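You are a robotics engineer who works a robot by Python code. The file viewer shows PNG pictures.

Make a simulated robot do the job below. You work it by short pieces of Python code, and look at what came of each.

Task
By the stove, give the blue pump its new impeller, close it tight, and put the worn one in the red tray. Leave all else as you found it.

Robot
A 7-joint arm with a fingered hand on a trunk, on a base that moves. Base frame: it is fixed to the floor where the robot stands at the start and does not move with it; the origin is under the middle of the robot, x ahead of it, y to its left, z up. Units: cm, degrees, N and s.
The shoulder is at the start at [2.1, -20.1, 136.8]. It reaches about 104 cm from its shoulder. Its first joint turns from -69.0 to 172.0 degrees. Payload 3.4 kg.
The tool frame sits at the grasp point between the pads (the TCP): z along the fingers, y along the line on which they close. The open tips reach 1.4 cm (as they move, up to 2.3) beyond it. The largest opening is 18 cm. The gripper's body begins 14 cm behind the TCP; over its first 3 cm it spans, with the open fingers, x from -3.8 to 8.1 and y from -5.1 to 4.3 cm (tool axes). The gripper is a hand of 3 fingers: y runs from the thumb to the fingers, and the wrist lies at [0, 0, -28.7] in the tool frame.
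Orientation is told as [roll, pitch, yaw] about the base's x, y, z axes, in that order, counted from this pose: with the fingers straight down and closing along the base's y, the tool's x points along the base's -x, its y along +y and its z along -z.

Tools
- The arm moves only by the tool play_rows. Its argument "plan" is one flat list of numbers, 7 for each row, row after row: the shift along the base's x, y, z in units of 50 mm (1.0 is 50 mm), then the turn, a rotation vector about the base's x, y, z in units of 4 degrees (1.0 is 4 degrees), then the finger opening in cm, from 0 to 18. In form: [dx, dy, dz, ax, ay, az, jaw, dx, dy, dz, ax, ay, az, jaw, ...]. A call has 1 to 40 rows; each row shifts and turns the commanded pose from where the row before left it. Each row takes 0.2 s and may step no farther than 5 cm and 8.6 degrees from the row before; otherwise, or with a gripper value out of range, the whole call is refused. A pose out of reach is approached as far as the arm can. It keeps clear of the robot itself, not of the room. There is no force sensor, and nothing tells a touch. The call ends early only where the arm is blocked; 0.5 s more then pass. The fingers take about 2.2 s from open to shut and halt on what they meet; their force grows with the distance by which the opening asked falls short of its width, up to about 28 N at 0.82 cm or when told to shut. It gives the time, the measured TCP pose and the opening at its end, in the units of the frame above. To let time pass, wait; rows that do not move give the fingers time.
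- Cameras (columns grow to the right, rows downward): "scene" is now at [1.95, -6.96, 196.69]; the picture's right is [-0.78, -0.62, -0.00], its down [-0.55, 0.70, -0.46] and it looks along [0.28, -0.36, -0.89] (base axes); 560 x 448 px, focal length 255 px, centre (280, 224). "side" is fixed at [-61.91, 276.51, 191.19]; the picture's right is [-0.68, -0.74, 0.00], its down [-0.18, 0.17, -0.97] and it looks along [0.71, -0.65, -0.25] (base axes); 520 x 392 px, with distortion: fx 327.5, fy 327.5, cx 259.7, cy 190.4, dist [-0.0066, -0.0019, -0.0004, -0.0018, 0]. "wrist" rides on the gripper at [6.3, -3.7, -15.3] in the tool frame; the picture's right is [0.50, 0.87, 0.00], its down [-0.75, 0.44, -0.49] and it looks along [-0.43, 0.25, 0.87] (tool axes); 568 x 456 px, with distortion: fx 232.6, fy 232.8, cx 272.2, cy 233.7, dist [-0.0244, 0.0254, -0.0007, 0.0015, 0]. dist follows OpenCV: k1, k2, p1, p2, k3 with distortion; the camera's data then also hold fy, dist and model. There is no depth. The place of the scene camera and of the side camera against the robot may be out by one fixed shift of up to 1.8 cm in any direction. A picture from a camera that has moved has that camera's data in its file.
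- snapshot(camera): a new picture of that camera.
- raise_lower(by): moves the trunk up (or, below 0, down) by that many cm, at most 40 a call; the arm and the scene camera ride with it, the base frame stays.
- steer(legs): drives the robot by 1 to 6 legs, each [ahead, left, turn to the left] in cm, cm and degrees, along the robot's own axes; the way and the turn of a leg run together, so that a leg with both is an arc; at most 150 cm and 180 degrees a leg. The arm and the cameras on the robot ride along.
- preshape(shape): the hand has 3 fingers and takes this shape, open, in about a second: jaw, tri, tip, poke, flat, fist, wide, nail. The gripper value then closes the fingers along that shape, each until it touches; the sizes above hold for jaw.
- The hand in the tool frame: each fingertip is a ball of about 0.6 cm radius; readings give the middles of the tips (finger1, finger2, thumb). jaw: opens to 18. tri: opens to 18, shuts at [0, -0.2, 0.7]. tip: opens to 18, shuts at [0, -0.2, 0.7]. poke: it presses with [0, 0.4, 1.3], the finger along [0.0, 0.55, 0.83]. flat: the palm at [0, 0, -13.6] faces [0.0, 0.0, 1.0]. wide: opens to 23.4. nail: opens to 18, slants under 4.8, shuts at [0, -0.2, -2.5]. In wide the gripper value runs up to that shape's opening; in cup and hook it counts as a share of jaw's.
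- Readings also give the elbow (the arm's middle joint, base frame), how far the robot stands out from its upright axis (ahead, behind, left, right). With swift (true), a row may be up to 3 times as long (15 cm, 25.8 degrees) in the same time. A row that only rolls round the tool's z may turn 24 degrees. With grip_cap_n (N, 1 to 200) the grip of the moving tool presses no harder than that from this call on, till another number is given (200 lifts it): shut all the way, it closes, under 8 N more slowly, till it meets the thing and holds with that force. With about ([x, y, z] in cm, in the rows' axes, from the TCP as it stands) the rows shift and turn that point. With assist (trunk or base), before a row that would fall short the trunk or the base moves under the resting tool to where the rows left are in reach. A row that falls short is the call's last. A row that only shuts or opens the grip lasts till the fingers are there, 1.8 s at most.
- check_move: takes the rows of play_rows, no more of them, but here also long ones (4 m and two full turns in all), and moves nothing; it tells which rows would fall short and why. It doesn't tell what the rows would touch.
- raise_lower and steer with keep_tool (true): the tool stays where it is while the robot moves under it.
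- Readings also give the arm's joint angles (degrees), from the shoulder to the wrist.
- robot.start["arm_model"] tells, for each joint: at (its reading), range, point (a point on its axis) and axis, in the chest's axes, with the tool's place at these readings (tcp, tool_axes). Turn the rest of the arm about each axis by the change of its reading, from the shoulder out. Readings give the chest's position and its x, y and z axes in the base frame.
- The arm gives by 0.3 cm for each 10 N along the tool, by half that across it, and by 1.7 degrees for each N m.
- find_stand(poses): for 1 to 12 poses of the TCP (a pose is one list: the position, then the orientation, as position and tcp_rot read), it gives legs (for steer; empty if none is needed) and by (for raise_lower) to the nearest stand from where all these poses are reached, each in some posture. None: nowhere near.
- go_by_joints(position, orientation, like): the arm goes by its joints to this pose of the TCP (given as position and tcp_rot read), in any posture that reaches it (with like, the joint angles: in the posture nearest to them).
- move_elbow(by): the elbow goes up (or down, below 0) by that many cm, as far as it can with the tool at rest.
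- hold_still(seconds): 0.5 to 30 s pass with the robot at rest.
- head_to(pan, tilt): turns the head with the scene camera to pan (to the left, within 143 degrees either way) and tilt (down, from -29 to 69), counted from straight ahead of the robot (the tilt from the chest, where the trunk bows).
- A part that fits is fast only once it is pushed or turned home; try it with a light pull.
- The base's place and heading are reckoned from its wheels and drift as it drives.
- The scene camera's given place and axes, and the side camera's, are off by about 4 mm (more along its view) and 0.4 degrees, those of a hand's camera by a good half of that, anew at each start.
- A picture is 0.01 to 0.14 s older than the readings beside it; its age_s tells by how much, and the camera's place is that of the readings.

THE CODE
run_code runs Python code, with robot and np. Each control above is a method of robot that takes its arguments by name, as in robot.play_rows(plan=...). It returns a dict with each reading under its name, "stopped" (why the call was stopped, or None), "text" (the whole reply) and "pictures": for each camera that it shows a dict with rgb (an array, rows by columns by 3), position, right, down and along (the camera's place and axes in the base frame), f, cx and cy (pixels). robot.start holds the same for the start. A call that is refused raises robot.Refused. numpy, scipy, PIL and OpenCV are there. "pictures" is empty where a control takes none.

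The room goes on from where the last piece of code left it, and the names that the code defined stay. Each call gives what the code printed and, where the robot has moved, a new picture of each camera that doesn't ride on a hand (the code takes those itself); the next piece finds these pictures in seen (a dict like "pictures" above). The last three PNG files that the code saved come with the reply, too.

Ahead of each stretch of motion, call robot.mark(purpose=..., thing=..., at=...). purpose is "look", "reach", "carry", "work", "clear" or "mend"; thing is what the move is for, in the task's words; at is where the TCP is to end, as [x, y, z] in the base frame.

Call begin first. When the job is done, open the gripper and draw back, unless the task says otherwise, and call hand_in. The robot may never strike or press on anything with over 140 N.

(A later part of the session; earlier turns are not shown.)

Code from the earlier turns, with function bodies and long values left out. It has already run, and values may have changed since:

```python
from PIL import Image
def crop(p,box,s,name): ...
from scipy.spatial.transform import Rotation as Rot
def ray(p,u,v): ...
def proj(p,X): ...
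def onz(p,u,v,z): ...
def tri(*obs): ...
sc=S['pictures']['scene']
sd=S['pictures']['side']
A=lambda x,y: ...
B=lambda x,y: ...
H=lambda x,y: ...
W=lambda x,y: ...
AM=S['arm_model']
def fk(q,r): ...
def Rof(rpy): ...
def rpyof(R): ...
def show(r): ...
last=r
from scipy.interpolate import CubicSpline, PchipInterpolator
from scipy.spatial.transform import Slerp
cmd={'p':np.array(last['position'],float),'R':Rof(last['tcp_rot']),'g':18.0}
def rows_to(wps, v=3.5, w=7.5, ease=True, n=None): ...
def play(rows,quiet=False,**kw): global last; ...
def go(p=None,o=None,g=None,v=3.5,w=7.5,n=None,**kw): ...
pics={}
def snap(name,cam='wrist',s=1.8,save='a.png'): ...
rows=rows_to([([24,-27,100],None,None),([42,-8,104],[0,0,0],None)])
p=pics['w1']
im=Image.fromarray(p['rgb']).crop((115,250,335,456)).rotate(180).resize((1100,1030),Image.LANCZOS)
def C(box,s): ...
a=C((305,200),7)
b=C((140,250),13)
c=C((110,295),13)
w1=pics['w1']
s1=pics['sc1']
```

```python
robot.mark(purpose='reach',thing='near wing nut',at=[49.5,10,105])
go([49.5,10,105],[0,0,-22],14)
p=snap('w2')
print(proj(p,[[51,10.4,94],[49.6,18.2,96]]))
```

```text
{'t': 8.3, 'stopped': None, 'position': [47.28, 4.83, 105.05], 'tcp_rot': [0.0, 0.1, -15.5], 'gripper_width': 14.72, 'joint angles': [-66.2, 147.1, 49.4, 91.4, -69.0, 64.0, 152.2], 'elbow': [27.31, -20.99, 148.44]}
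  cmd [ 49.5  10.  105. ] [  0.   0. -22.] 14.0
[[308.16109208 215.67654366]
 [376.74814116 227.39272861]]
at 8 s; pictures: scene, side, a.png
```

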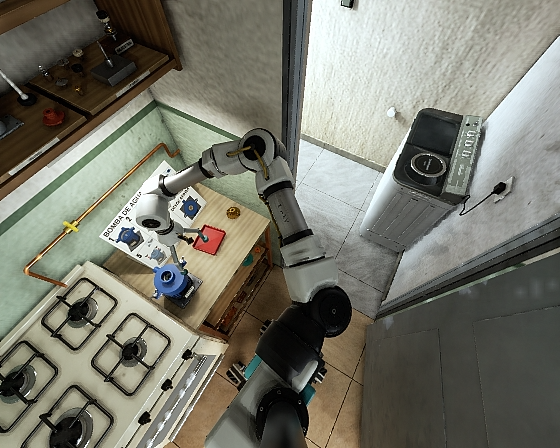

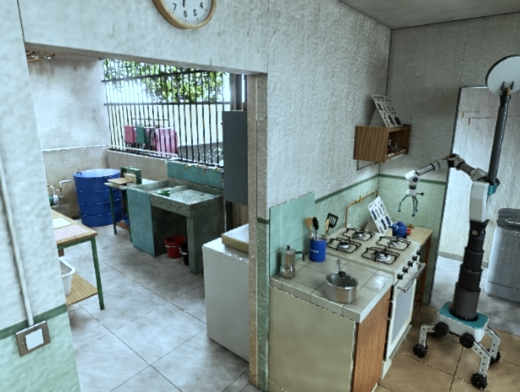

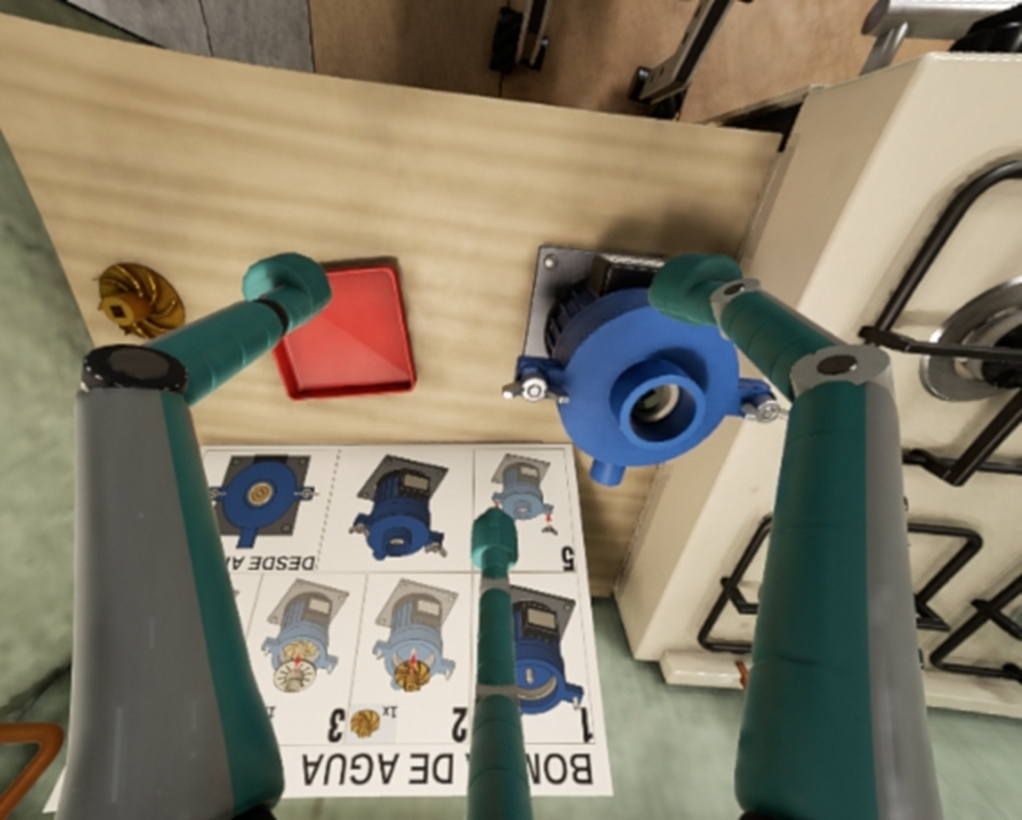

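```python
print(last['text'])
w2=pics['w2']
crop(w2,(270,150,450,285),6,'a.png')
crop(w2,(45,135,115,200),12,'b.png')
from scipy.optimize import least_squares
lim=np.array(AM['range'])
def ik(p,R,q0,r=None,wq=0.02):
    r=r or last
    def f(q):
        P,Rr=fk(q,r)
        return np.r_[P[-1]-p,Rot.from_matrix(Rr@R.T).as_rotvec()*30,wq*(q-q0)*0.1]
    s=least_squares(f,np.clip(q0,lim[:,0]+1,lim[:,1]-1),bounds=(lim[:,0],lim[:,1]))
    return s.x,np.linalg.norm(s.fun[:6])
q0=np.array(last['joint angles'])
for P1 in ([20,-18,108],[22,-12,108],[26,-12,108],[49.5,10,105]):
  for like in ([10,60,-30,130,-60,40,100],[60,45,-80,120,-60,50,120]):
    q1,e=ik(np.array(P1,float),Rof([0,0,0]),np.array(like,float))
    print(P1,q1.round(0),round(e,2))
    for s in (.2,.4,.6,.8,1):
        P,R=fk(q0+(q1-q0)*s,last);print('    ',s,'elb',P[3].round(0),'wr',P[5].round(0),'tcp',P[7].round(0))
```

```text
t: 8.3
position: [47.28, 4.83, 105.05]
tcp_rot: [0.0, 0.1, -15.5]
gripper_width: 14.72
shape: jaw
fingertips: [[6.48, 3.74, 0.9], [-6.5, 3.81, 0.85], [0.03, -7.72, 0.82]]
joint angles: [-66.2, 147.1, 49.4, 91.4, -69.0, 64.0, 152.2]
elbow: [27.31, -20.99, 148.44]
out of reach, approached as far as the arm can: row 5 (row 5: joint 1, 2 at its end (1 is at the shoulder); short by 0.8 cm and 1.0 degrees)
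joints allow a turn about the tool's z of: [20.0, -320.0]
trunk travel left (down, up): [-47.4, 6.9]
robot x, y, heading: [-6.63, 18.14, 0.5]
stands out: [64.4, 28.0, 26.1, 48.2]
chest position: [-6.14, 17.53, 136.9]
chest axes: [[1.0, 0.0032, -0.0054], [-0.0032, 1.0, 0.0036], [0.0054, -0.0036, 1.0]]
head pan, tilt: [-51.7, 62.6]
[20, -18, 108] [ 17. 116. -33. 133. -81.  63. 120.] 0.0
     0.2 elb [ 21. -25. 155.] wr [ 44.  -3. 138.] tcp [ 45.  -8. 109.]
     0.4 elb [ 14. -28. 158.] wr [ 38. -11. 140.] tcp [ 40. -17. 112.]
     0.6 elb [  6. -32. 159.] wr [ 32. -16. 140.] tcp [ 33. -23. 112.]
     0.8 elb [ -1. -35. 157.] wr [ 25. -19. 139.] tcp [ 26. -23. 111.]
     1 elb [ -6. -37. 152.] wr [ 20. -18. 137.] tcp [ 20. -18. 108.]
[20, -18, 108] [ 65. 102. -68. 133. -88.  84. 123.] 0.0
     0.2 elb [ 17. -26. 158.] wr [ 43.  -8. 142.] tcp [ 45. -15. 114.]
     0.4 elb [  5. -31. 160.] wr [ 35. -19. 145.] tcp [ 36. -28. 118.]
     0.6 elb [ -5. -36. 155.] wr [ 27. -24. 144.] tcp [ 27. -32. 116.]
     0.8 elb [ -9. -38. 148.] wr [ 22. -23. 140.] tcp [ 22. -26. 111.]
     1 elb [ -8. -40. 140.] wr [ 20. -18. 137.] tcp [ 20. -18. 108.]
[22, -12, 108] [ -8. 113.  -4. 135. -82.  65. 134.] 0.0
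     0.2 elb [ 23. -25. 153.] wr [ 43.  -1. 136.] tcp [ 44.  -4. 108.]
     0.4 elb [ 17. -28. 155.] wr [ 39.  -6. 138.] tcp [ 40. -11. 109.]
     0.6 elb [ 11. -32. 156.] wr [ 33. -10. 138.] tcp [ 34. -14. 110.]
     0.8 elb [  6. -35. 154.] wr [ 27. -12. 138.] tcp [ 28. -15. 109.]
     1 elb [  1. -37. 151.] wr [ 22. -12. 137.] tcp [ 22. -12. 108.]
[22, -12, 108] [ 70.  89. -71. 135. -90.  90. 136.] 0.0
     0.2 elb [ 16. -28. 157.] wr [ 43.  -9. 142.] tcp [ 44. -17. 114.]
     0.4 elb [  3. -34. 157.] wr [ 34. -20. 145.] tcp [ 34. -28. 117.]
     0.6 elb [ -5. -38. 151.] wr [ 27. -24. 142.] tcp [ 26. -28. 113.]
     0.8 elb [ -6. -40. 142.] wr [ 24. -20. 138.] tcp [ 23. -21. 109.]
     1 elb [ -0. -40. 137.] wr [ 22. -12. 137.] tcp [ 22. -12. 108.]
[26, -12, 108] [-18. 123.   1. 129. -75.  56. 130.] 0.0
     0.2 elb [ 24. -23. 152.] wr [ 44.   1. 135.] tcp [ 45.  -2. 107.]
     0.4 elb [ 19. -26. 155.] wr [ 40.  -4. 137.] tcp [ 41.  -7. 108.]
     0.6 elb [ 15. -29. 157.] wr [ 36.  -8. 137.] tcp [ 37. -11. 109.]
     0.8 elb [ 10. -32. 157.] wr [ 31. -11. 137.] tcp [ 31. -13. 109.]
     1 elb [  5. -34. 156.] wr [ 26. -12. 137.] tcp [ 26. -12. 108.]
[26, -12, 108] [ 73.  83. -73. 129. -91.  91. 135.] 0.0
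     0.2 elb [ 15. -28. 157.] wr [ 43. -11. 142.] tcp [ 45. -18. 115.]
     0.4 elb [  3. -34. 156.] wr [ 34. -22. 145.] tcp [ 35. -30. 117.]
     0.6 elb [ -5. -38. 149.] wr [ 28. -26. 141.] tcp [ 28. -29. 113.]
     0.8 elb [ -4. -40. 140.] wr [ 26. -21. 137.] tcp [ 26. -21. 108.]
     1 elb [  3. -40. 136.] wr [ 26. -12. 137.] tcp [ 26. -12. 108.]
[49.5, 10, 105] [  70.   30.  -63.   84. -110.  104.  138.] 0.0
     0.2 elb [ 12. -33. 153.] wr [ 44. -20. 143.] tcp [ 47. -26. 115.]
     0.4 elb [  0. -39. 143.] wr [ 36. -36. 139.] tcp [ 37. -39. 110.]
     0.6 elb [  1. -39. 128.] wr [ 37. -35. 127.] tcp [ 36. -30.  99.]
     0.8 elb [ 14. -31. 121.] wr [ 46. -16. 124.] tcp [44. -9. 96.]
     1 elb [ 29. -18. 126.] wr [ 49.  10. 134.] tcp [ 49.  10. 105.]
[49.5, 10, 105] [ 91.  33. -97.  84. -88.  84. 141.] 0.0
     0.2 elb [ 11. -33. 154.] wr [ 44. -22. 143.] tcp [ 47. -27. 115.]
     0.4 elb [ -1. -39. 144.] wr [ 35. -38. 137.] tcp [ 38. -38. 109.]
     0.6 elb [  3. -39. 130.] wr [ 38. -33. 125.] tcp [ 39. -24.  98.]
     0.8 elb [ 17. -32. 126.] wr [ 48. -13. 125.] tcp [45. -2. 98.]
     1 elb [ 30. -20. 137.] wr [ 49.  10. 134.] tcp [ 49.  10. 105.]
at 8 s; pictures: a.png, b.png
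```

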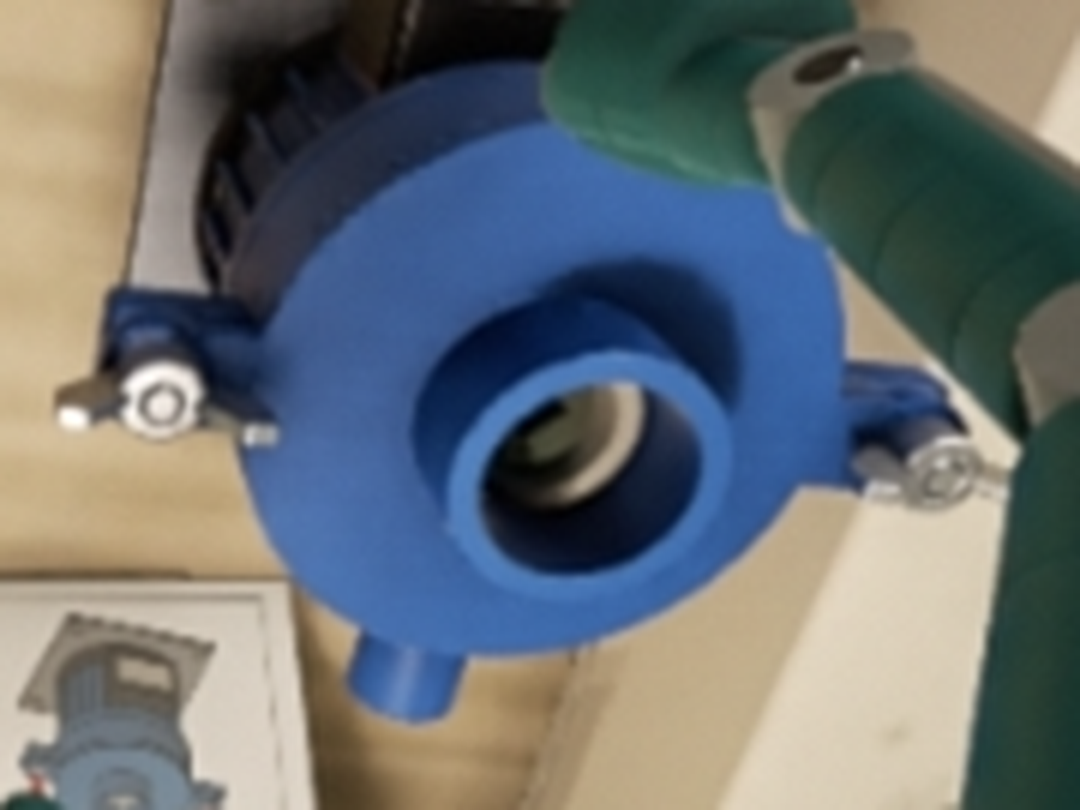

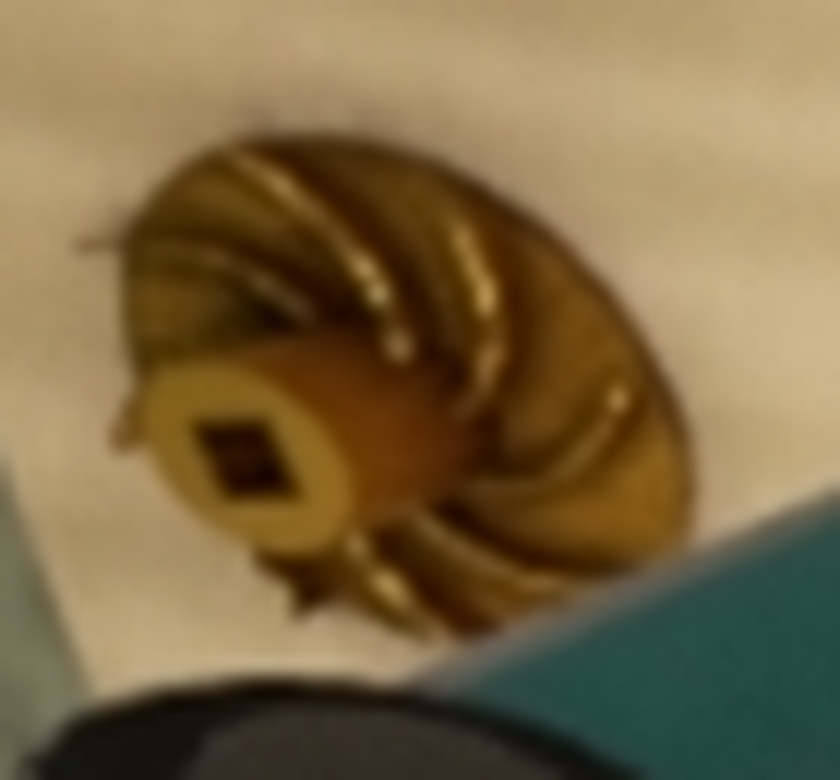

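```python
a2=C((270,150),6)
print('nut1',tri((w1,*a(292,660)),(w2,*a2(161,400))))
print('neck',tri((w1,*a(663,827)),(w2,*a2(590,474))))
print('wing out',tri((w1,*a(222,675)),(w2,*a2(72,415))))
print('wing in',tri((w1,*a(380,722)),(w2,*a2(260,433))))
print('plate',tri((w1,*a(305,115)),(w2,551/1.8-.22,262/1.8-.22)))
print('tray',tri((w1,474/1.8-.22,460/1.8-.22),(w2,415/1.8-.22,389/1.8-.22)))
print('poster',tri((w1,587/1.8-.22,531/1.8-.22),(w2,571/1.8-.22,444/1.8-.22)))
q2,e=ik(np.array([49.5,10,105]),Rof([0,0,-22]),np.array([95,33,-103,84,-84,78,162.]))
print(q2.round(0))
for P1,like in (([22,-12,108],[15,90,-15,135,-90,90,150]),([24,-14,110],[15,90,-15,135,-90,90,150])):
    q1,e=ik(np.array(P1,float),Rof([0,0,-15]),np.array(like,float));print(q1.round(1),e)
    for qa,qb in((q0,q1),(q1,q2)):
      for s in (.2,.4,.6,.8,1):
        P,R=fk(qa+(qb-qa)*s,last);print('    ',s,'elb',P[3].round(0),'wr',P[5].round(0),'tcp',P[7].round(0))
```

```text
nut1 (array([50.48,  8.56, 96.01]), [0.1, 0.1])
neck (array([49.32, 16.34, 97.55]), [0.05, 0.05])
wing out (array([50.8 ,  6.83, 96.97]), [0.07, 0.07])
wing in (array([50.36, 10.37, 96.81]), [0.06, 0.06])
plate (array([44.64,  9.81, 80.52]), [0.06, 0.06])
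tray (array([59.48,  0.13, 81.72]), [0.11, 0.11])
poster (array([62.66, 18.23, 80.31]), [0.03, 0.03])
[  96.   32. -104.   84.  -84.   80.  163.]
[ 17.1  85.6 -15.4 134.9 -91.8  94.  151.2] 0.0004134871362903153
     0.2 elb [ 19. -28. 153.] wr [ 43.  -5. 139.] tcp [ 44. -10. 111.]
     0.4 elb [ 10. -33. 154.] wr [ 37. -13. 141.] tcp [ 37. -19. 113.]
     0.6 elb [  3. -38. 149.] wr [ 31. -17. 140.] tcp [ 30. -22. 112.]
     0.8 elb [ -1. -40. 142.] wr [ 26. -16. 138.] tcp [ 25. -19. 110.]
     1 elb [ -0. -40. 134.] wr [ 22. -12. 137.] tcp [ 22. -12. 108.]
     0.2 elb [  4. -38. 129.] wr [ 28. -12. 134.] tcp [ 27.  -6. 106.]
     0.4 elb [ 11. -35. 126.] wr [ 35.  -9. 132.] tcp [ 32.   0. 104.]
     0.6 elb [ 19. -31. 127.] wr [ 41.  -3. 131.] tcp [ 37.   6. 104.]
     0.8 elb [ 26. -25. 132.] wr [ 45.   4. 131.] tcp [ 42.  10. 103.]
     1 elb [ 30. -19. 140.] wr [ 49.  10. 134.] tcp [ 49.  10. 105.]
[ 18.8  86.5 -13.8 130.4 -89.3  95.7 146.6] 0.0004773729310642249
     0.2 elb [ 19. -27. 154.] wr [ 44.  -5. 140.] tcp [ 45. -10. 111.]
     0.4 elb [ 10. -33. 154.] wr [ 38. -14. 143.] tcp [ 38. -20. 114.]
     0.6 elb [  3. -37. 150.] wr [ 32. -18. 142.] tcp [ 31. -23. 114.]
     0.8 elb [ -1. -40. 143.] wr [ 27. -18. 140.] tcp [ 26. -20. 112.]
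     1 elb [ -0. -40. 135.] wr [ 24. -14. 139.] tcp [ 24. -14. 110.]
     0.2 elb [  4. -39. 129.] wr [ 30. -14. 135.] tcp [ 29.  -8. 107.]
     0.4 elb [ 11. -35. 127.] wr [ 36. -10. 133.] tcp [ 34.  -1. 105.]
     0.6 elb [ 19. -31. 127.] wr [ 42.  -4. 131.] tcp [ 38.   5. 104.]
     0.8 elb [ 26. -25. 132.] wr [ 46.   4. 132.] tcp [ 43.  10. 104.]
     1 elb [ 30. -19. 140.] wr [ 49.  10. 134.] tcp [ 49.  10. 105.]
at 8 s; pictures: none, as the robot has not moved
```

```python
def sync(r):
    global last
    last=r;cmd['p']=np.array(r['position'],float);cmd['R']=Rof(r['tcp_rot'])
robot.mark(purpose='mend',thing='arm posture for the blue pump',at=[22,-12,108])
r=robot.go_by_joints(position=[22,-12,108],orientation=[0,0,-15],like=[17.1,85.6,-15.4,134.9,-91.8,94,151.2]);show(r);sync(r)
q1=np.array(r['joint angles'])
q2,e=ik(np.array([50.4,8.5,107]),Rof([0,0,-22]),np.array([95,33,-103,84,-84,78,162.]));print(q2.round(1))
ok=not r['stopped']
for s in np.arange(.1,1.01,.1):
    P,R=fk(q1+(q2-q1)*s,last);print('    ',round(s,1),'elb',P[3].round(0),'wr',P[5].round(0),'tcp',P[7].round(0))
    if P[7][1]<-20 or P[5][1]<-22 or P[7][2]<103: ok=False
if ok:
    robot.mark(purpose='reach',thing='near wing nut',at=[50.4,8.5,107])
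    r=robot.go_by_joints(position=[50.4,8.5,107],orientation=[0,0,-22],like=[float(x) for x in q2]);print(r['text']);sync(r)
    snap('w3')
```

```text
{'t': 12.9, 'stopped': None, 'position': [22.04, -12.0, 107.85], 'tcp_rot': [-0.1, 0.0, -15.0], 'gripper_width': 15.08, 'joint angles': [20.7, 79.6, -15.6, 135.4, -93.4, 100.8, 153.6], 'elbow': [1.46, -39.68, 130.6]}
[  97.3   32.9 -102.9   82.   -82.7   81.9  160.1]
     0.1 elb [  4. -39. 128.] wr [ 25. -11. 136.] tcp [ 24.  -8. 107.]
     0.2 elb [  6. -37. 127.] wr [ 28. -11. 135.] tcp [ 27.  -5. 107.]
     0.3 elb [ 10. -36. 126.] wr [ 32.  -9. 134.] tcp [ 30.  -2. 106.]
     0.4 elb [ 13. -34. 125.] wr [ 35.  -7. 133.] tcp [ 32.   1. 106.]
     0.5 elb [ 17. -32. 126.] wr [ 38.  -5. 133.] tcp [ 35.   4. 105.]
     0.6 elb [ 20. -30. 127.] wr [ 41.  -2. 132.] tcp [ 37.   6. 105.]
     0.7 elb [ 23. -28. 130.] wr [ 44.   1. 133.] tcp [ 40.   8. 105.]
     0.8 elb [ 26. -25. 133.] wr [ 46.   4. 133.] tcp [ 43.   9. 105.]
     0.9 elb [ 28. -23. 136.] wr [ 48.   7. 134.] tcp [ 46.   9. 106.]
     1.0 elb [ 29. -20. 140.] wr [ 50.   8. 136.] tcp [ 50.   9. 107.]
t: 17.2
position: [50.41, 8.51, 106.9]
tcp_rot: [-0.1, 0.1, -22.0]
gripper_width: 15.08
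shape: jaw
fingertips: [[6.95, 4.18, 0.77], [-7.0, 4.06, 0.81], [-0.01, -8.12, 0.7]]
joint angles: [96.3, 32.7, -100.7, 82.6, -84.0, 83.5, 161.3]
elbow: [29.97, -20.11, 139.96]
trunk travel left (down, up): [-47.4, 6.9]
robot x, y, heading: [-6.64, 18.14, 0.5]
stands out: [67.1, 28.0, 26.1, 46.7]
chest position: [-5.99, 17.52, 136.52]
chest axes: [[1.0, 0.0033, -0.0059], [-0.0033, 1.0, 0.0038], [0.0059, -0.0037, 1.0]]
head pan, tilt: [-51.7, 62.6]
at 17 s; pictures: scene, side, a.png
```

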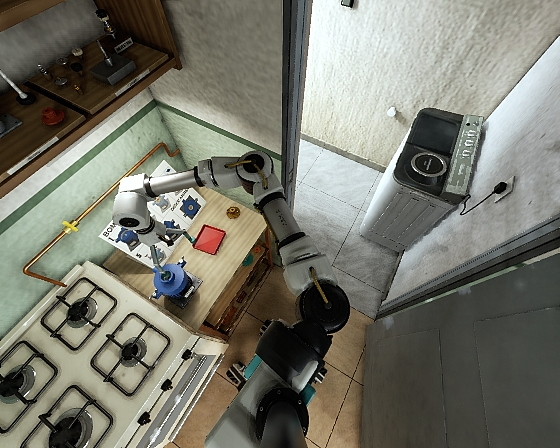

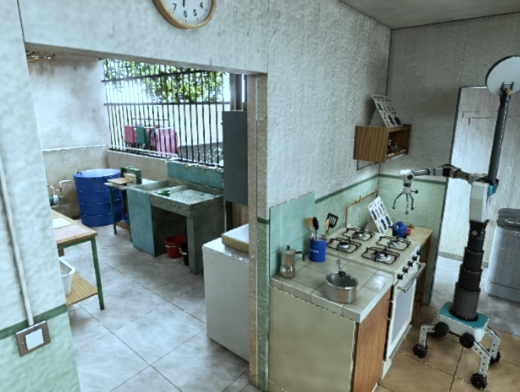

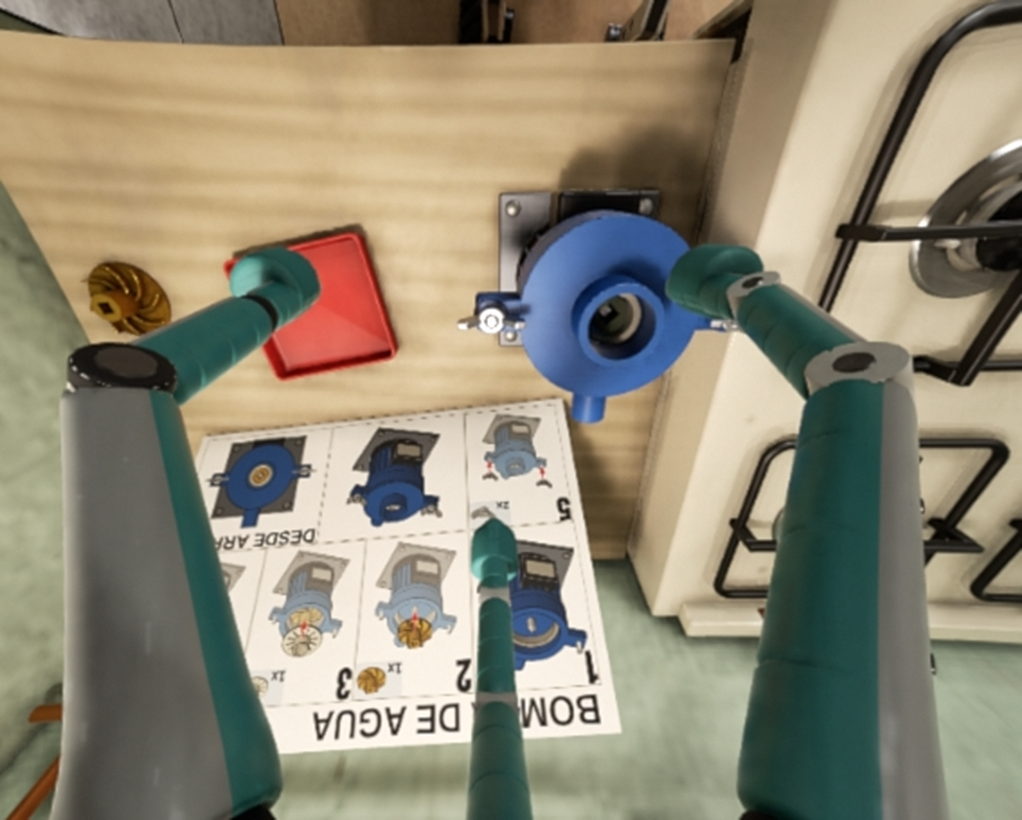

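```python
w3=pics['w3']
crop(w3,(245,105,420,245),6,'a.png')
crop(w3,(245,275,305,345),10,'b.png')
crop(w3,(110,125,190,205),10,'c.png')
```

```text
at 17 s; pictures: a.png, b.png, c.png
```

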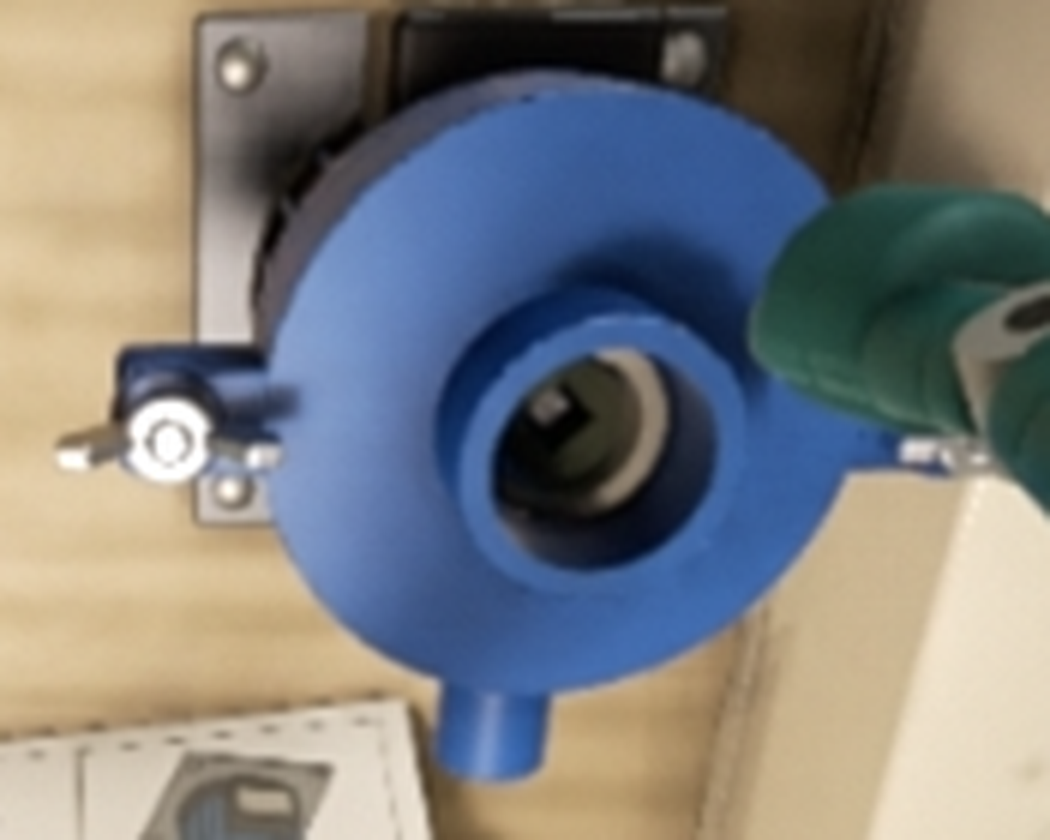

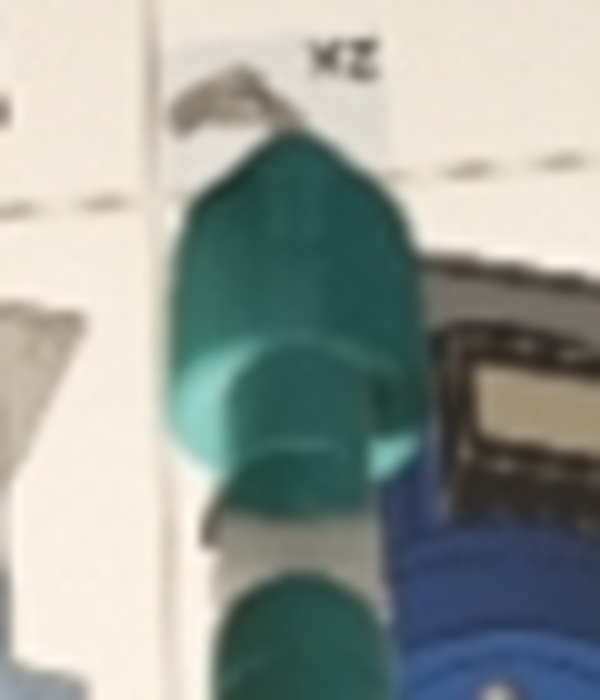

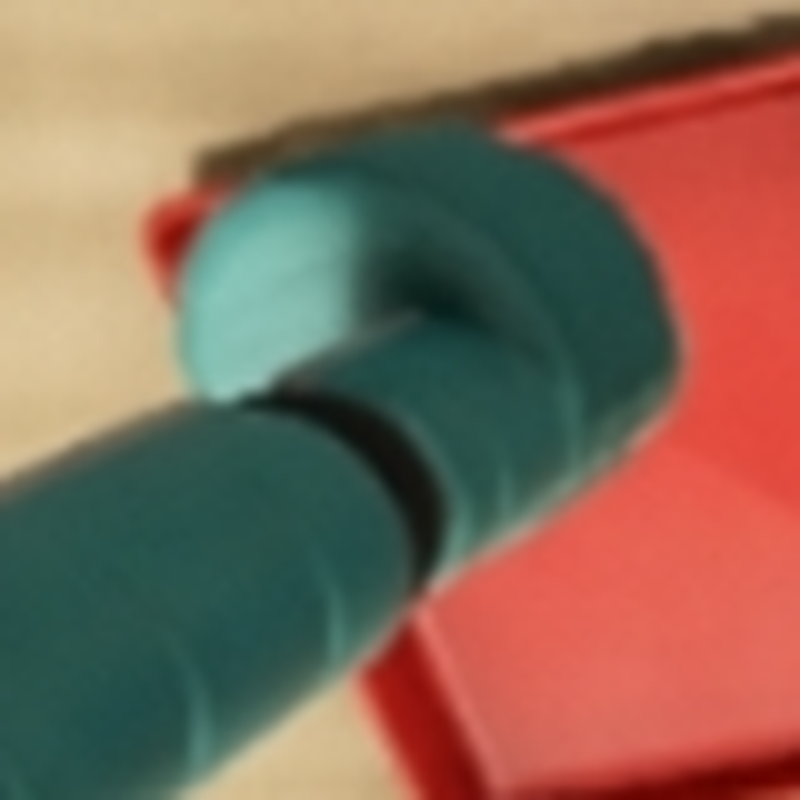

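```python
a3=C((245,105),6)
def fitcirc(obs,x0,fixz=None):
    def f(x):
        z=x[2] if fixz is None else fixz
        return [np.linalg.norm(onz(p,u,v,z)[:2]-x[:2])-x[3] for p,u,v in obs]
    s=least_squares(f,x0);x=s.x.copy()
    if fixz is not None:x[2]=fixz
    return x.round(2),np.std(s.fun).round(3)
ob=lambda p,f,l:[(p,*f(*q)) for q in l]
cov=ob(w3,a3,[(268,470),(300,560),(400,660),(580,690),(720,630),(830,500),(790,160),(650,90),(500,100),(400,165),(310,290)])+ob(w2,a2,[(250,500),(330,605),(520,655),(680,600),(780,510),(845,330),(520,125),(400,180),(300,280)])+ob(w1,a,[(385,603),(480,535),(620,497),(760,510),(860,570),(310,760),(480,910)])
print('cover',fitcirc(cov,[49,16,95,5.5]))
nk=ob(w3,a3,[(460,470),(500,370),(610,313),(700,345),(745,430),(700,545),(580,596),(490,555)])+ob(w2,a2,[(447,500),(500,395),(610,352),(700,385),(732,455),(680,560),(560,598),(480,570)])+ob(w1,a,[(527,860),(580,775),(700,735),(780,770),(798,810),(740,890),(630,917)])
print('neck',fitcirc(nk,[49,16,97,2.3]))
nb=ob(w3,a3,[(437,430),(470,345),(540,295),(600,285)])+ob(w2,a2,[(413,430),(450,350),(520,305),(570,297)])+ob(w1,a,[(472,745),(510,680),(580,640),(640,630)])
print('neckbase',fitcirc(nb,[49,16,95,2.3]))
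print('nut1',tri((w1,*a(292,660)),(w2,*a2(161,400)),(w3,*a3(170,441))))
print('wing out',tri((w1,*a(222,675)),(w2,*a2(72,415)),(w3,*a3(75,458))))
print('wing in',tri((w1,*a(380,722)),(w2,*a2(260,433)),(w3,*a3(262,456))))
print('nut2',onz(w2,*a2(941,474),96.0),onz(w3,*a3(970,455),96.0))
print('nut2 wing in',tri((w2,*a2(882,490)),(w3,*a3(918,450))),onz(w2,*a2(882,490),96.9),onz(w3,*a3(918,450),96.9))
print('hub',fitcirc(ob(w3,a3,[(126,440),(168,398),(210,430),(168,482)])+ob(w2,a2,[(120,400),(161,362),(204,395),(161,438)]),[50,8,96,.7],96))
print('ear corner',tri((w2,*a2(108,292)),(w3,*a3(120,352)),(w1,*a(228,515))))
print('table corner',tri((w2,782/1.8-.22,133/1.8-.22),(w3,733/1.8-.22,39/1.8-.22)))
print('imp hub top',tri((w2,*C((45,135),12)(247,458)),(w3,103/1.8-.22,309/1.8-.22)))
```

```text
cover (array([49.54, 16.55, 94.46,  6.03]), np.float64(0.08))
neck (array([49.46, 16.41, 97.55,  2.59]), np.float64(0.07))
neckbase (array([49.51, 16.6 , 94.65,  2.65]), np.float64(0.059))
nut1 (array([50.57,  8.65, 95.86]), [0.12, 0.1, 0.05])
wing out (array([50.88,  6.9 , 96.85]), [0.08, 0.08, 0.04])
wing in (array([50.38, 10.38, 96.79]), [0.07, 0.05, 0.02])
nut2 [48.26549054 23.98700328 96.        ] [48.69543483 23.96497819 96.        ]
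nut2 wing in (array([48.63, 22.55, 96.63]), [0.03, 0.03]) [48.55900908 22.30979552 96.9       ] [48.55356746 22.40772411 96.9       ]
hub (array([50.58,  8.6 , 96.  ,  0.81]), np.float64(0.031))
ear corner (array([49.78,  7.48, 92.89]), [0.06, 0.05, 0.01])
table corner (array([31.06, 24.53, 80.03]), [0.0, 0.0])
imp hub top (array([ 58.06, -26.86,  83.16]), [0.1, 0.1])
at 17 s; pictures: none, as the robot has not moved
```

```python
cmd['g']=15.08
robot.mark(purpose='reach',thing='near wing nut',at=[50.57,8.65,96.3])
rows=rows_to([([50.57,8.65,99.3],[0,0,-22],3.4)],n=9)
for i,r_ in enumerate(rows): r_[6]=max(3.4,15-1.7*(i+1))
r=play(rows);print(r['fingertips'])
p=snap('w4',save=None);crop(p,(190,140,370,300),6,'a.png')
print(proj(p,[[50.57,8.65,95.86]]))
```

```text
{'t': 19.6, 'stopped': None, 'position': [50.62, 8.78, 99.43], 'tcp_rot': [-0.1, 0.2, -22.0], 'gripper_width': 3.38, 'joint angles': [90.0, 31.4, -103.1, 80.4, -88.0, 77.1, 161.0], 'elbow': [30.01, -19.26, 136.44]}
  cmd [50.57  8.65 99.3 ] [  0.   0. -22.] 3.4
[[1.99, 1.16, 0.71], [-2.03, 1.18, 0.66], [0.03, -2.3, 0.73]]
[[272.63456445 199.30281556]]
at 20 s; pictures: scene, side, a.png
```

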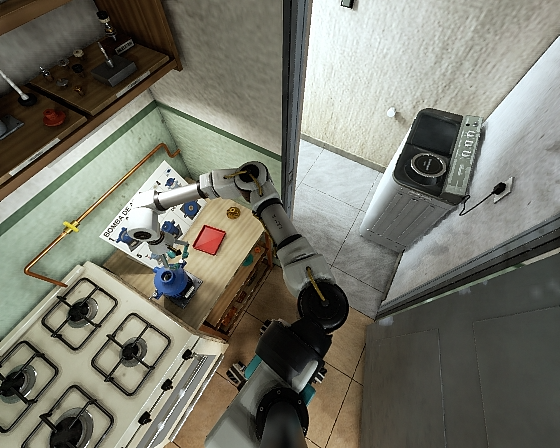

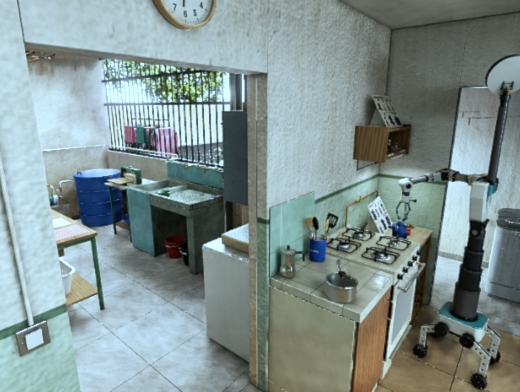

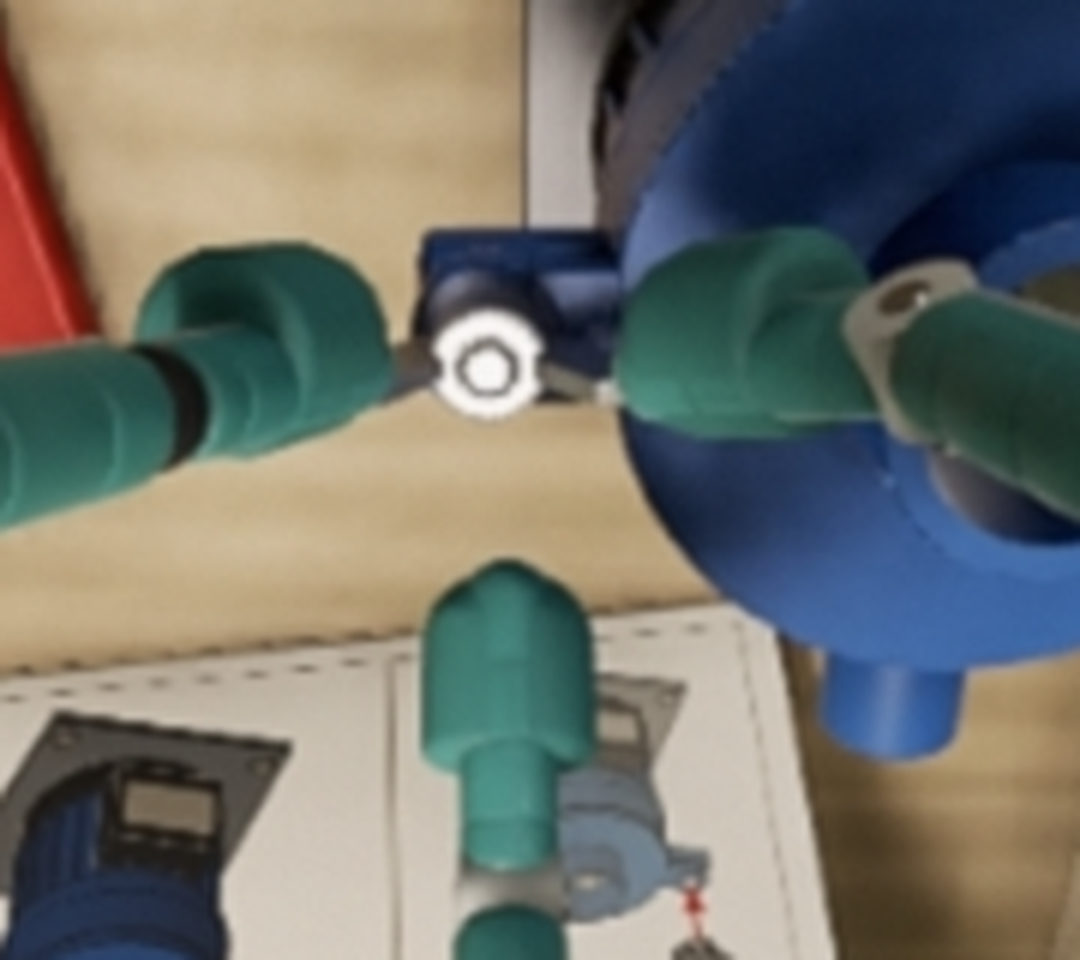

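```python
from PIL import ImageDraw
def tips_world(r):
    return np.array(r['position'])+np.array(r['fingertips'])@Rof(r['tcp_rot']).T
def overlay(p,box,s,name,pts=(),circles=(),balls=()):
    im=Image.fromarray(p['rgb']).crop(box);im=im.resize((int(im.width*s),int(im.height*s)),Image.BICUBIC);d=ImageDraw.Draw(im)
    T=lambda uv:((uv[0]+.5-box[0])*s,(uv[1]+.5-box[1])*s)
    for X in pts:
        x,y=T(proj(p,X)[0]);d.line([x-7,y,x+7,y],fill='red');d.line([x,y-7,x,y+7],fill='red')
    for c_,rad in circles:
        th=np.linspace(0,2*np.pi,60);Q=np.array(c_)+rad*np.c_[np.cos(th),np.sin(th),0*th]
        d.line([T(q) for q in proj(p,Q)],fill='yellow')
    for X in balls:
        x,y=T(proj(p,X)[0]);rr=.6*p['f']/((X-p['position'])@p['along'])*s;d.ellipse([x-rr,y-rr,x+rr,y+rr],outline='magenta')
    im.save(name)
w4=pics['w4'];a4=C((190,140),6)
overlay(w4,(190,140,370,300),6,'a.png',pts=[[50.57,8.65,95.86]],balls=tips_world(last),circles=[([49.54,16.55,94.46],6.03)])
print(tri((w1,*a(292,660)),(w2,*a2(161,400)),(w3,*a3(170,441)),(w4,*a4(489,367))))
print(onz(w4,*a4(489,367),95.86))
Rr=Rof(last['tcp_rot'])
print((w4['position']-last['position'])@Rr,w4['right']@Rr,w4['down']@Rr,w4['along']@Rr)
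print(proj(w4,tips_world(last)),a4(508,620))
```

```text
(array([50.58,  8.6 , 95.93]), [0.15, 0.06, 0.08, 0.13])
[50.71543507  8.52818153 95.86      ]
[  6.27806443  -3.81429765 -15.35154521] [ 4.99054562e-01  8.66549869e-01 -6.70384446e-04] [-0.75460901  0.43413887 -0.49209553] [-0.42621402  0.24615591  0.87048924]
[[301.69647904 199.42038328]
 [274.32501773 240.6475031 ]
 [247.4279752  198.99435666]] (274.1666666666667, 242.83333333333331)
at 20 s; pictures: a.png
```

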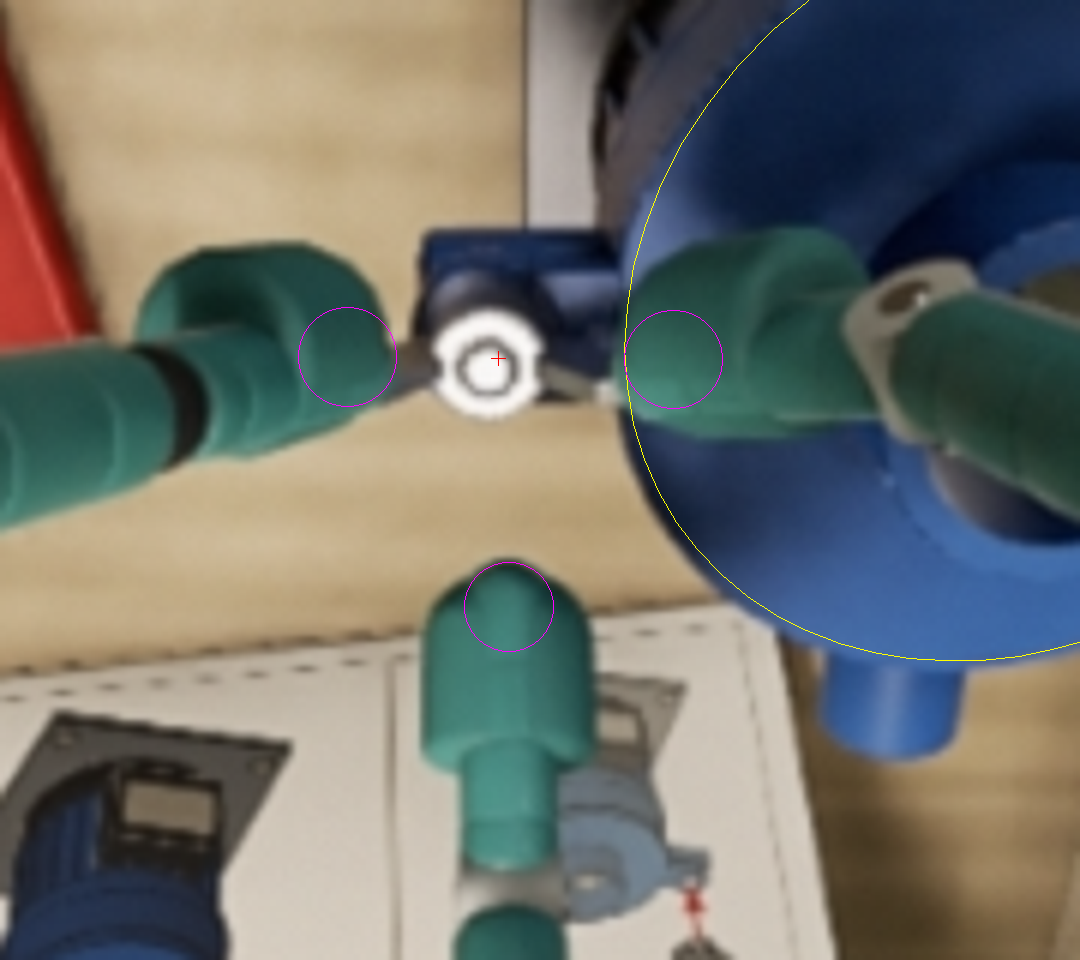

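```python
N1=np.array([50.6,8.58])
go([N1[0],N1[1],96.3],None,3.2,v=1.2,quiet=True)
r=play([[0,0,0,0,0,0,0]]);print(r['fingertips'],tips_world(r).round(2))
p=snap('w5',save=None);overlay(p,(190,140,370,300),6,'a.png',pts=[[*N1,95.9]],balls=tips_world(last))
```

```text
{'t': 22.3, 'stopped': None, 'position': [50.6, 8.62, 96.3], 'tcp_rot': [-0.1, 0.2, -22.0], 'gripper_width': 1.49, 'joint angles': [87.5, 30.8, -103.8, 79.0, -89.5, 74.8, 160.6], 'elbow': [30.13, -18.96, 134.24]}
  cmd [50.6   8.58 96.3 ] [  0.   0. -22.] 0
[[1.06, 0.37, 0.72], [-1.03, 0.63, 0.66], [0.05, -1.4, 0.57]] [[49.75  9.36 95.58]
 [51.79  8.82 95.64]
 [50.03  7.34 95.73]]
at 22 s; pictures: scene, side, a.png
```

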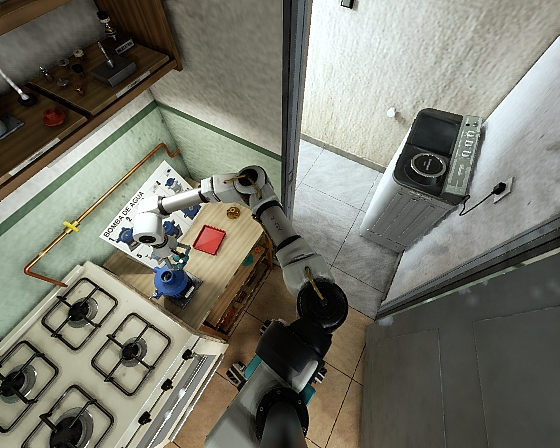

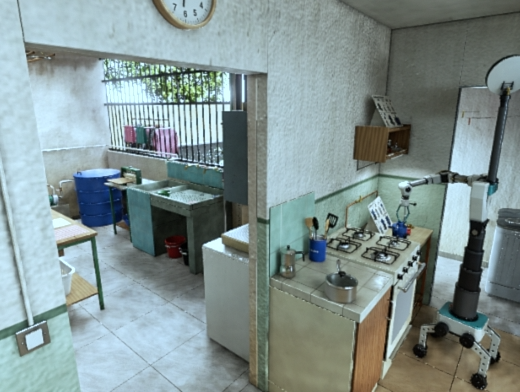

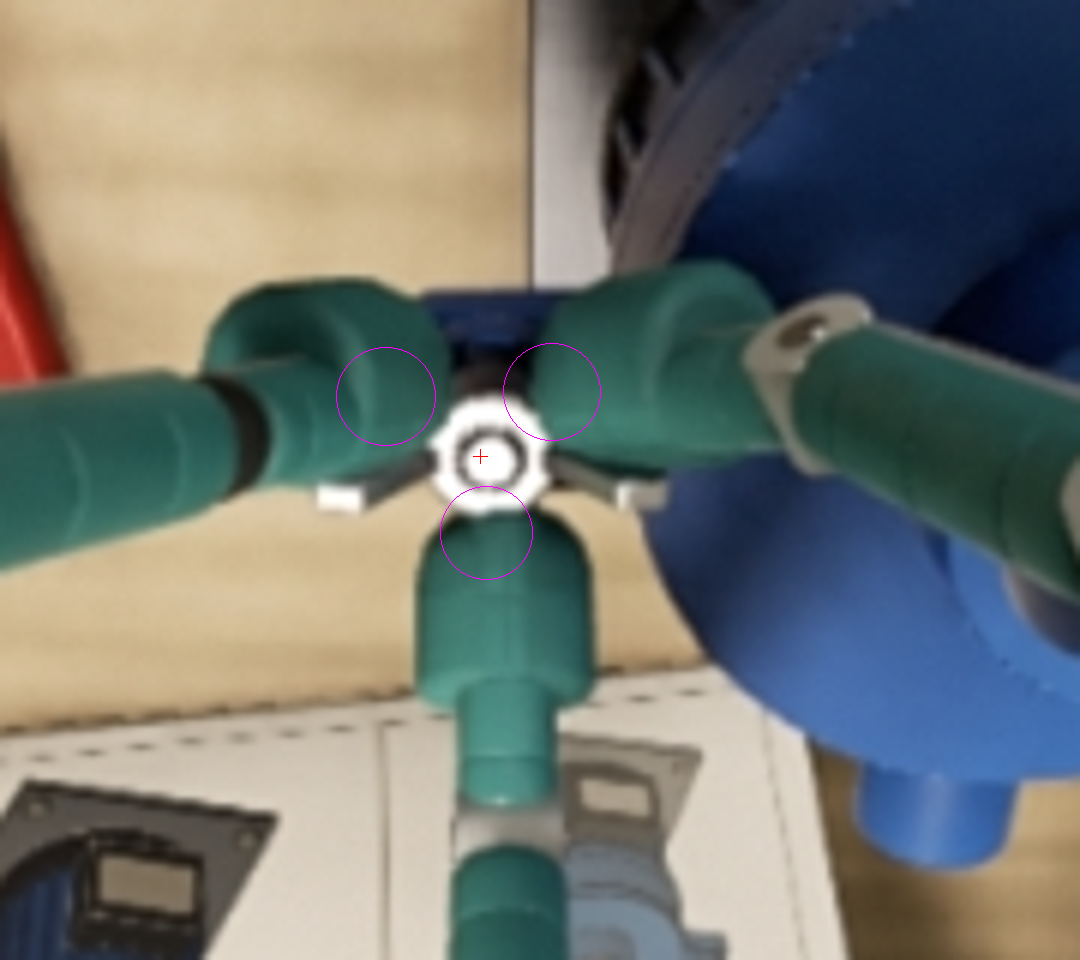

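```python
def roll_rows(deg,g,step=20):
    n=int(np.ceil(abs(deg)/step));return [[0,0,0,0,0,deg/n/4,g] for _ in range(n)]
robot.mark(purpose='work',thing='near wing nut',at=[*N1,96.3])
r=play(roll_rows(60,0,12));print(r['fingertips'])
p=snap('w6',save=None);overlay(p,(190,140,370,300),6,'a.png',pts=[[*N1,95.9]])
```

```text
{'t': 23.9, 'stopped': None, 'position': [50.53, 8.57, 96.34], 'tcp_rot': [0.2, 0.2, 38.1], 'gripper_width': 1.5, 'joint angles': [87.9, 30.8, -104.2, 79.3, -89.2, 74.8, 100.8], 'elbow': [30.27, -18.97, 134.83]}
  cmd [50.6   8.58 96.3 ] [ 0.  0. 38.] 0
[[1.06, 0.37, 0.72], [-0.91, 0.46, 0.59], [-0.02, -1.28, 0.58]]
at 24 s; pictures: scene, side, a.png
```

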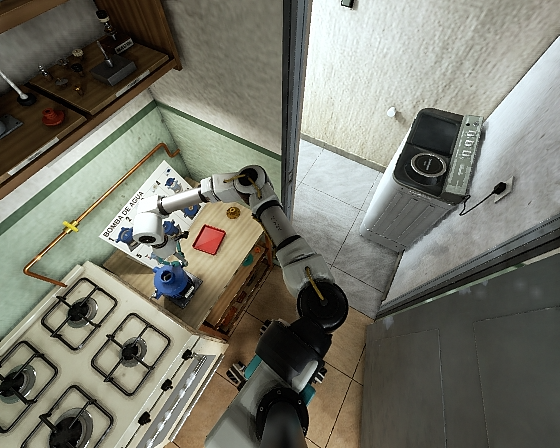

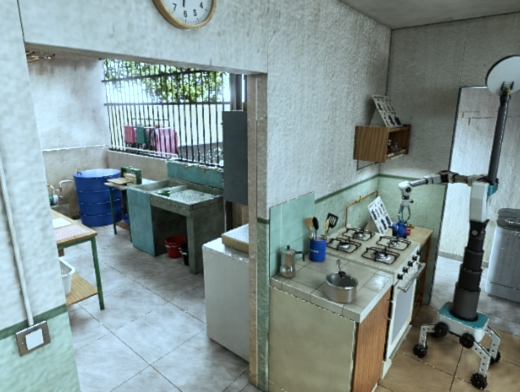

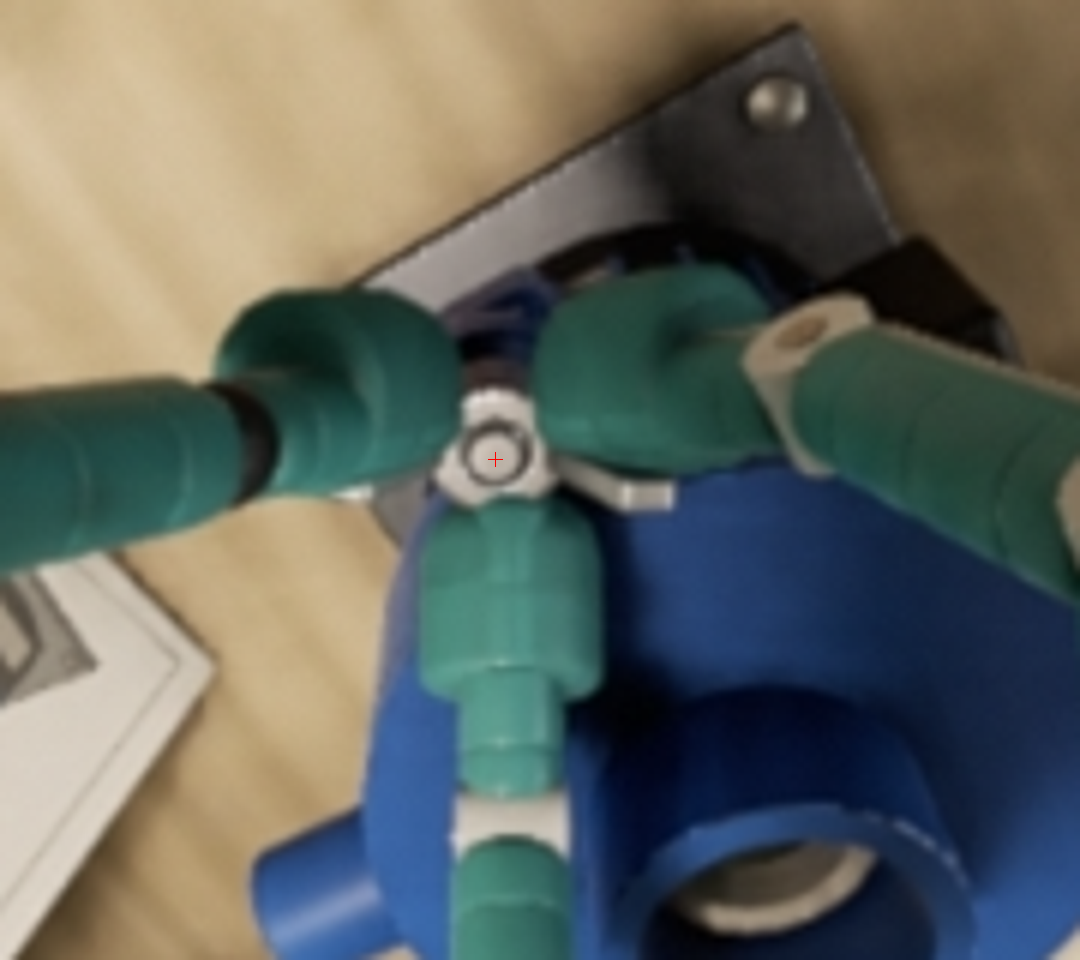

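```python
r=play(roll_rows(240,0,20));print(r['fingertips'])
p=snap('w7',save=None);overlay(p,(190,140,370,300),6,'a.png',pts=[[*N1,95.9]])
```

```text
{'t': 26.9, 'stopped': None, 'position': [50.42, 7.98, 96.4], 'tcp_rot': [0.0, -0.2, -81.9], 'gripper_width': 0.83, 'joint angles': [87.2, 31.1, -102.8, 79.4, -90.4, 75.8, -139.3], 'elbow': [29.88, -18.9, 134.35]}
  cmd [50.6   8.58 96.3 ] [  0.   0. -82.] 0
[[0.39, -1.25, 0.2], [1.42, 0.89, -0.03], [0.0, -1.0, 0.5]]
at 27 s; pictures: scene, side, a.png
```

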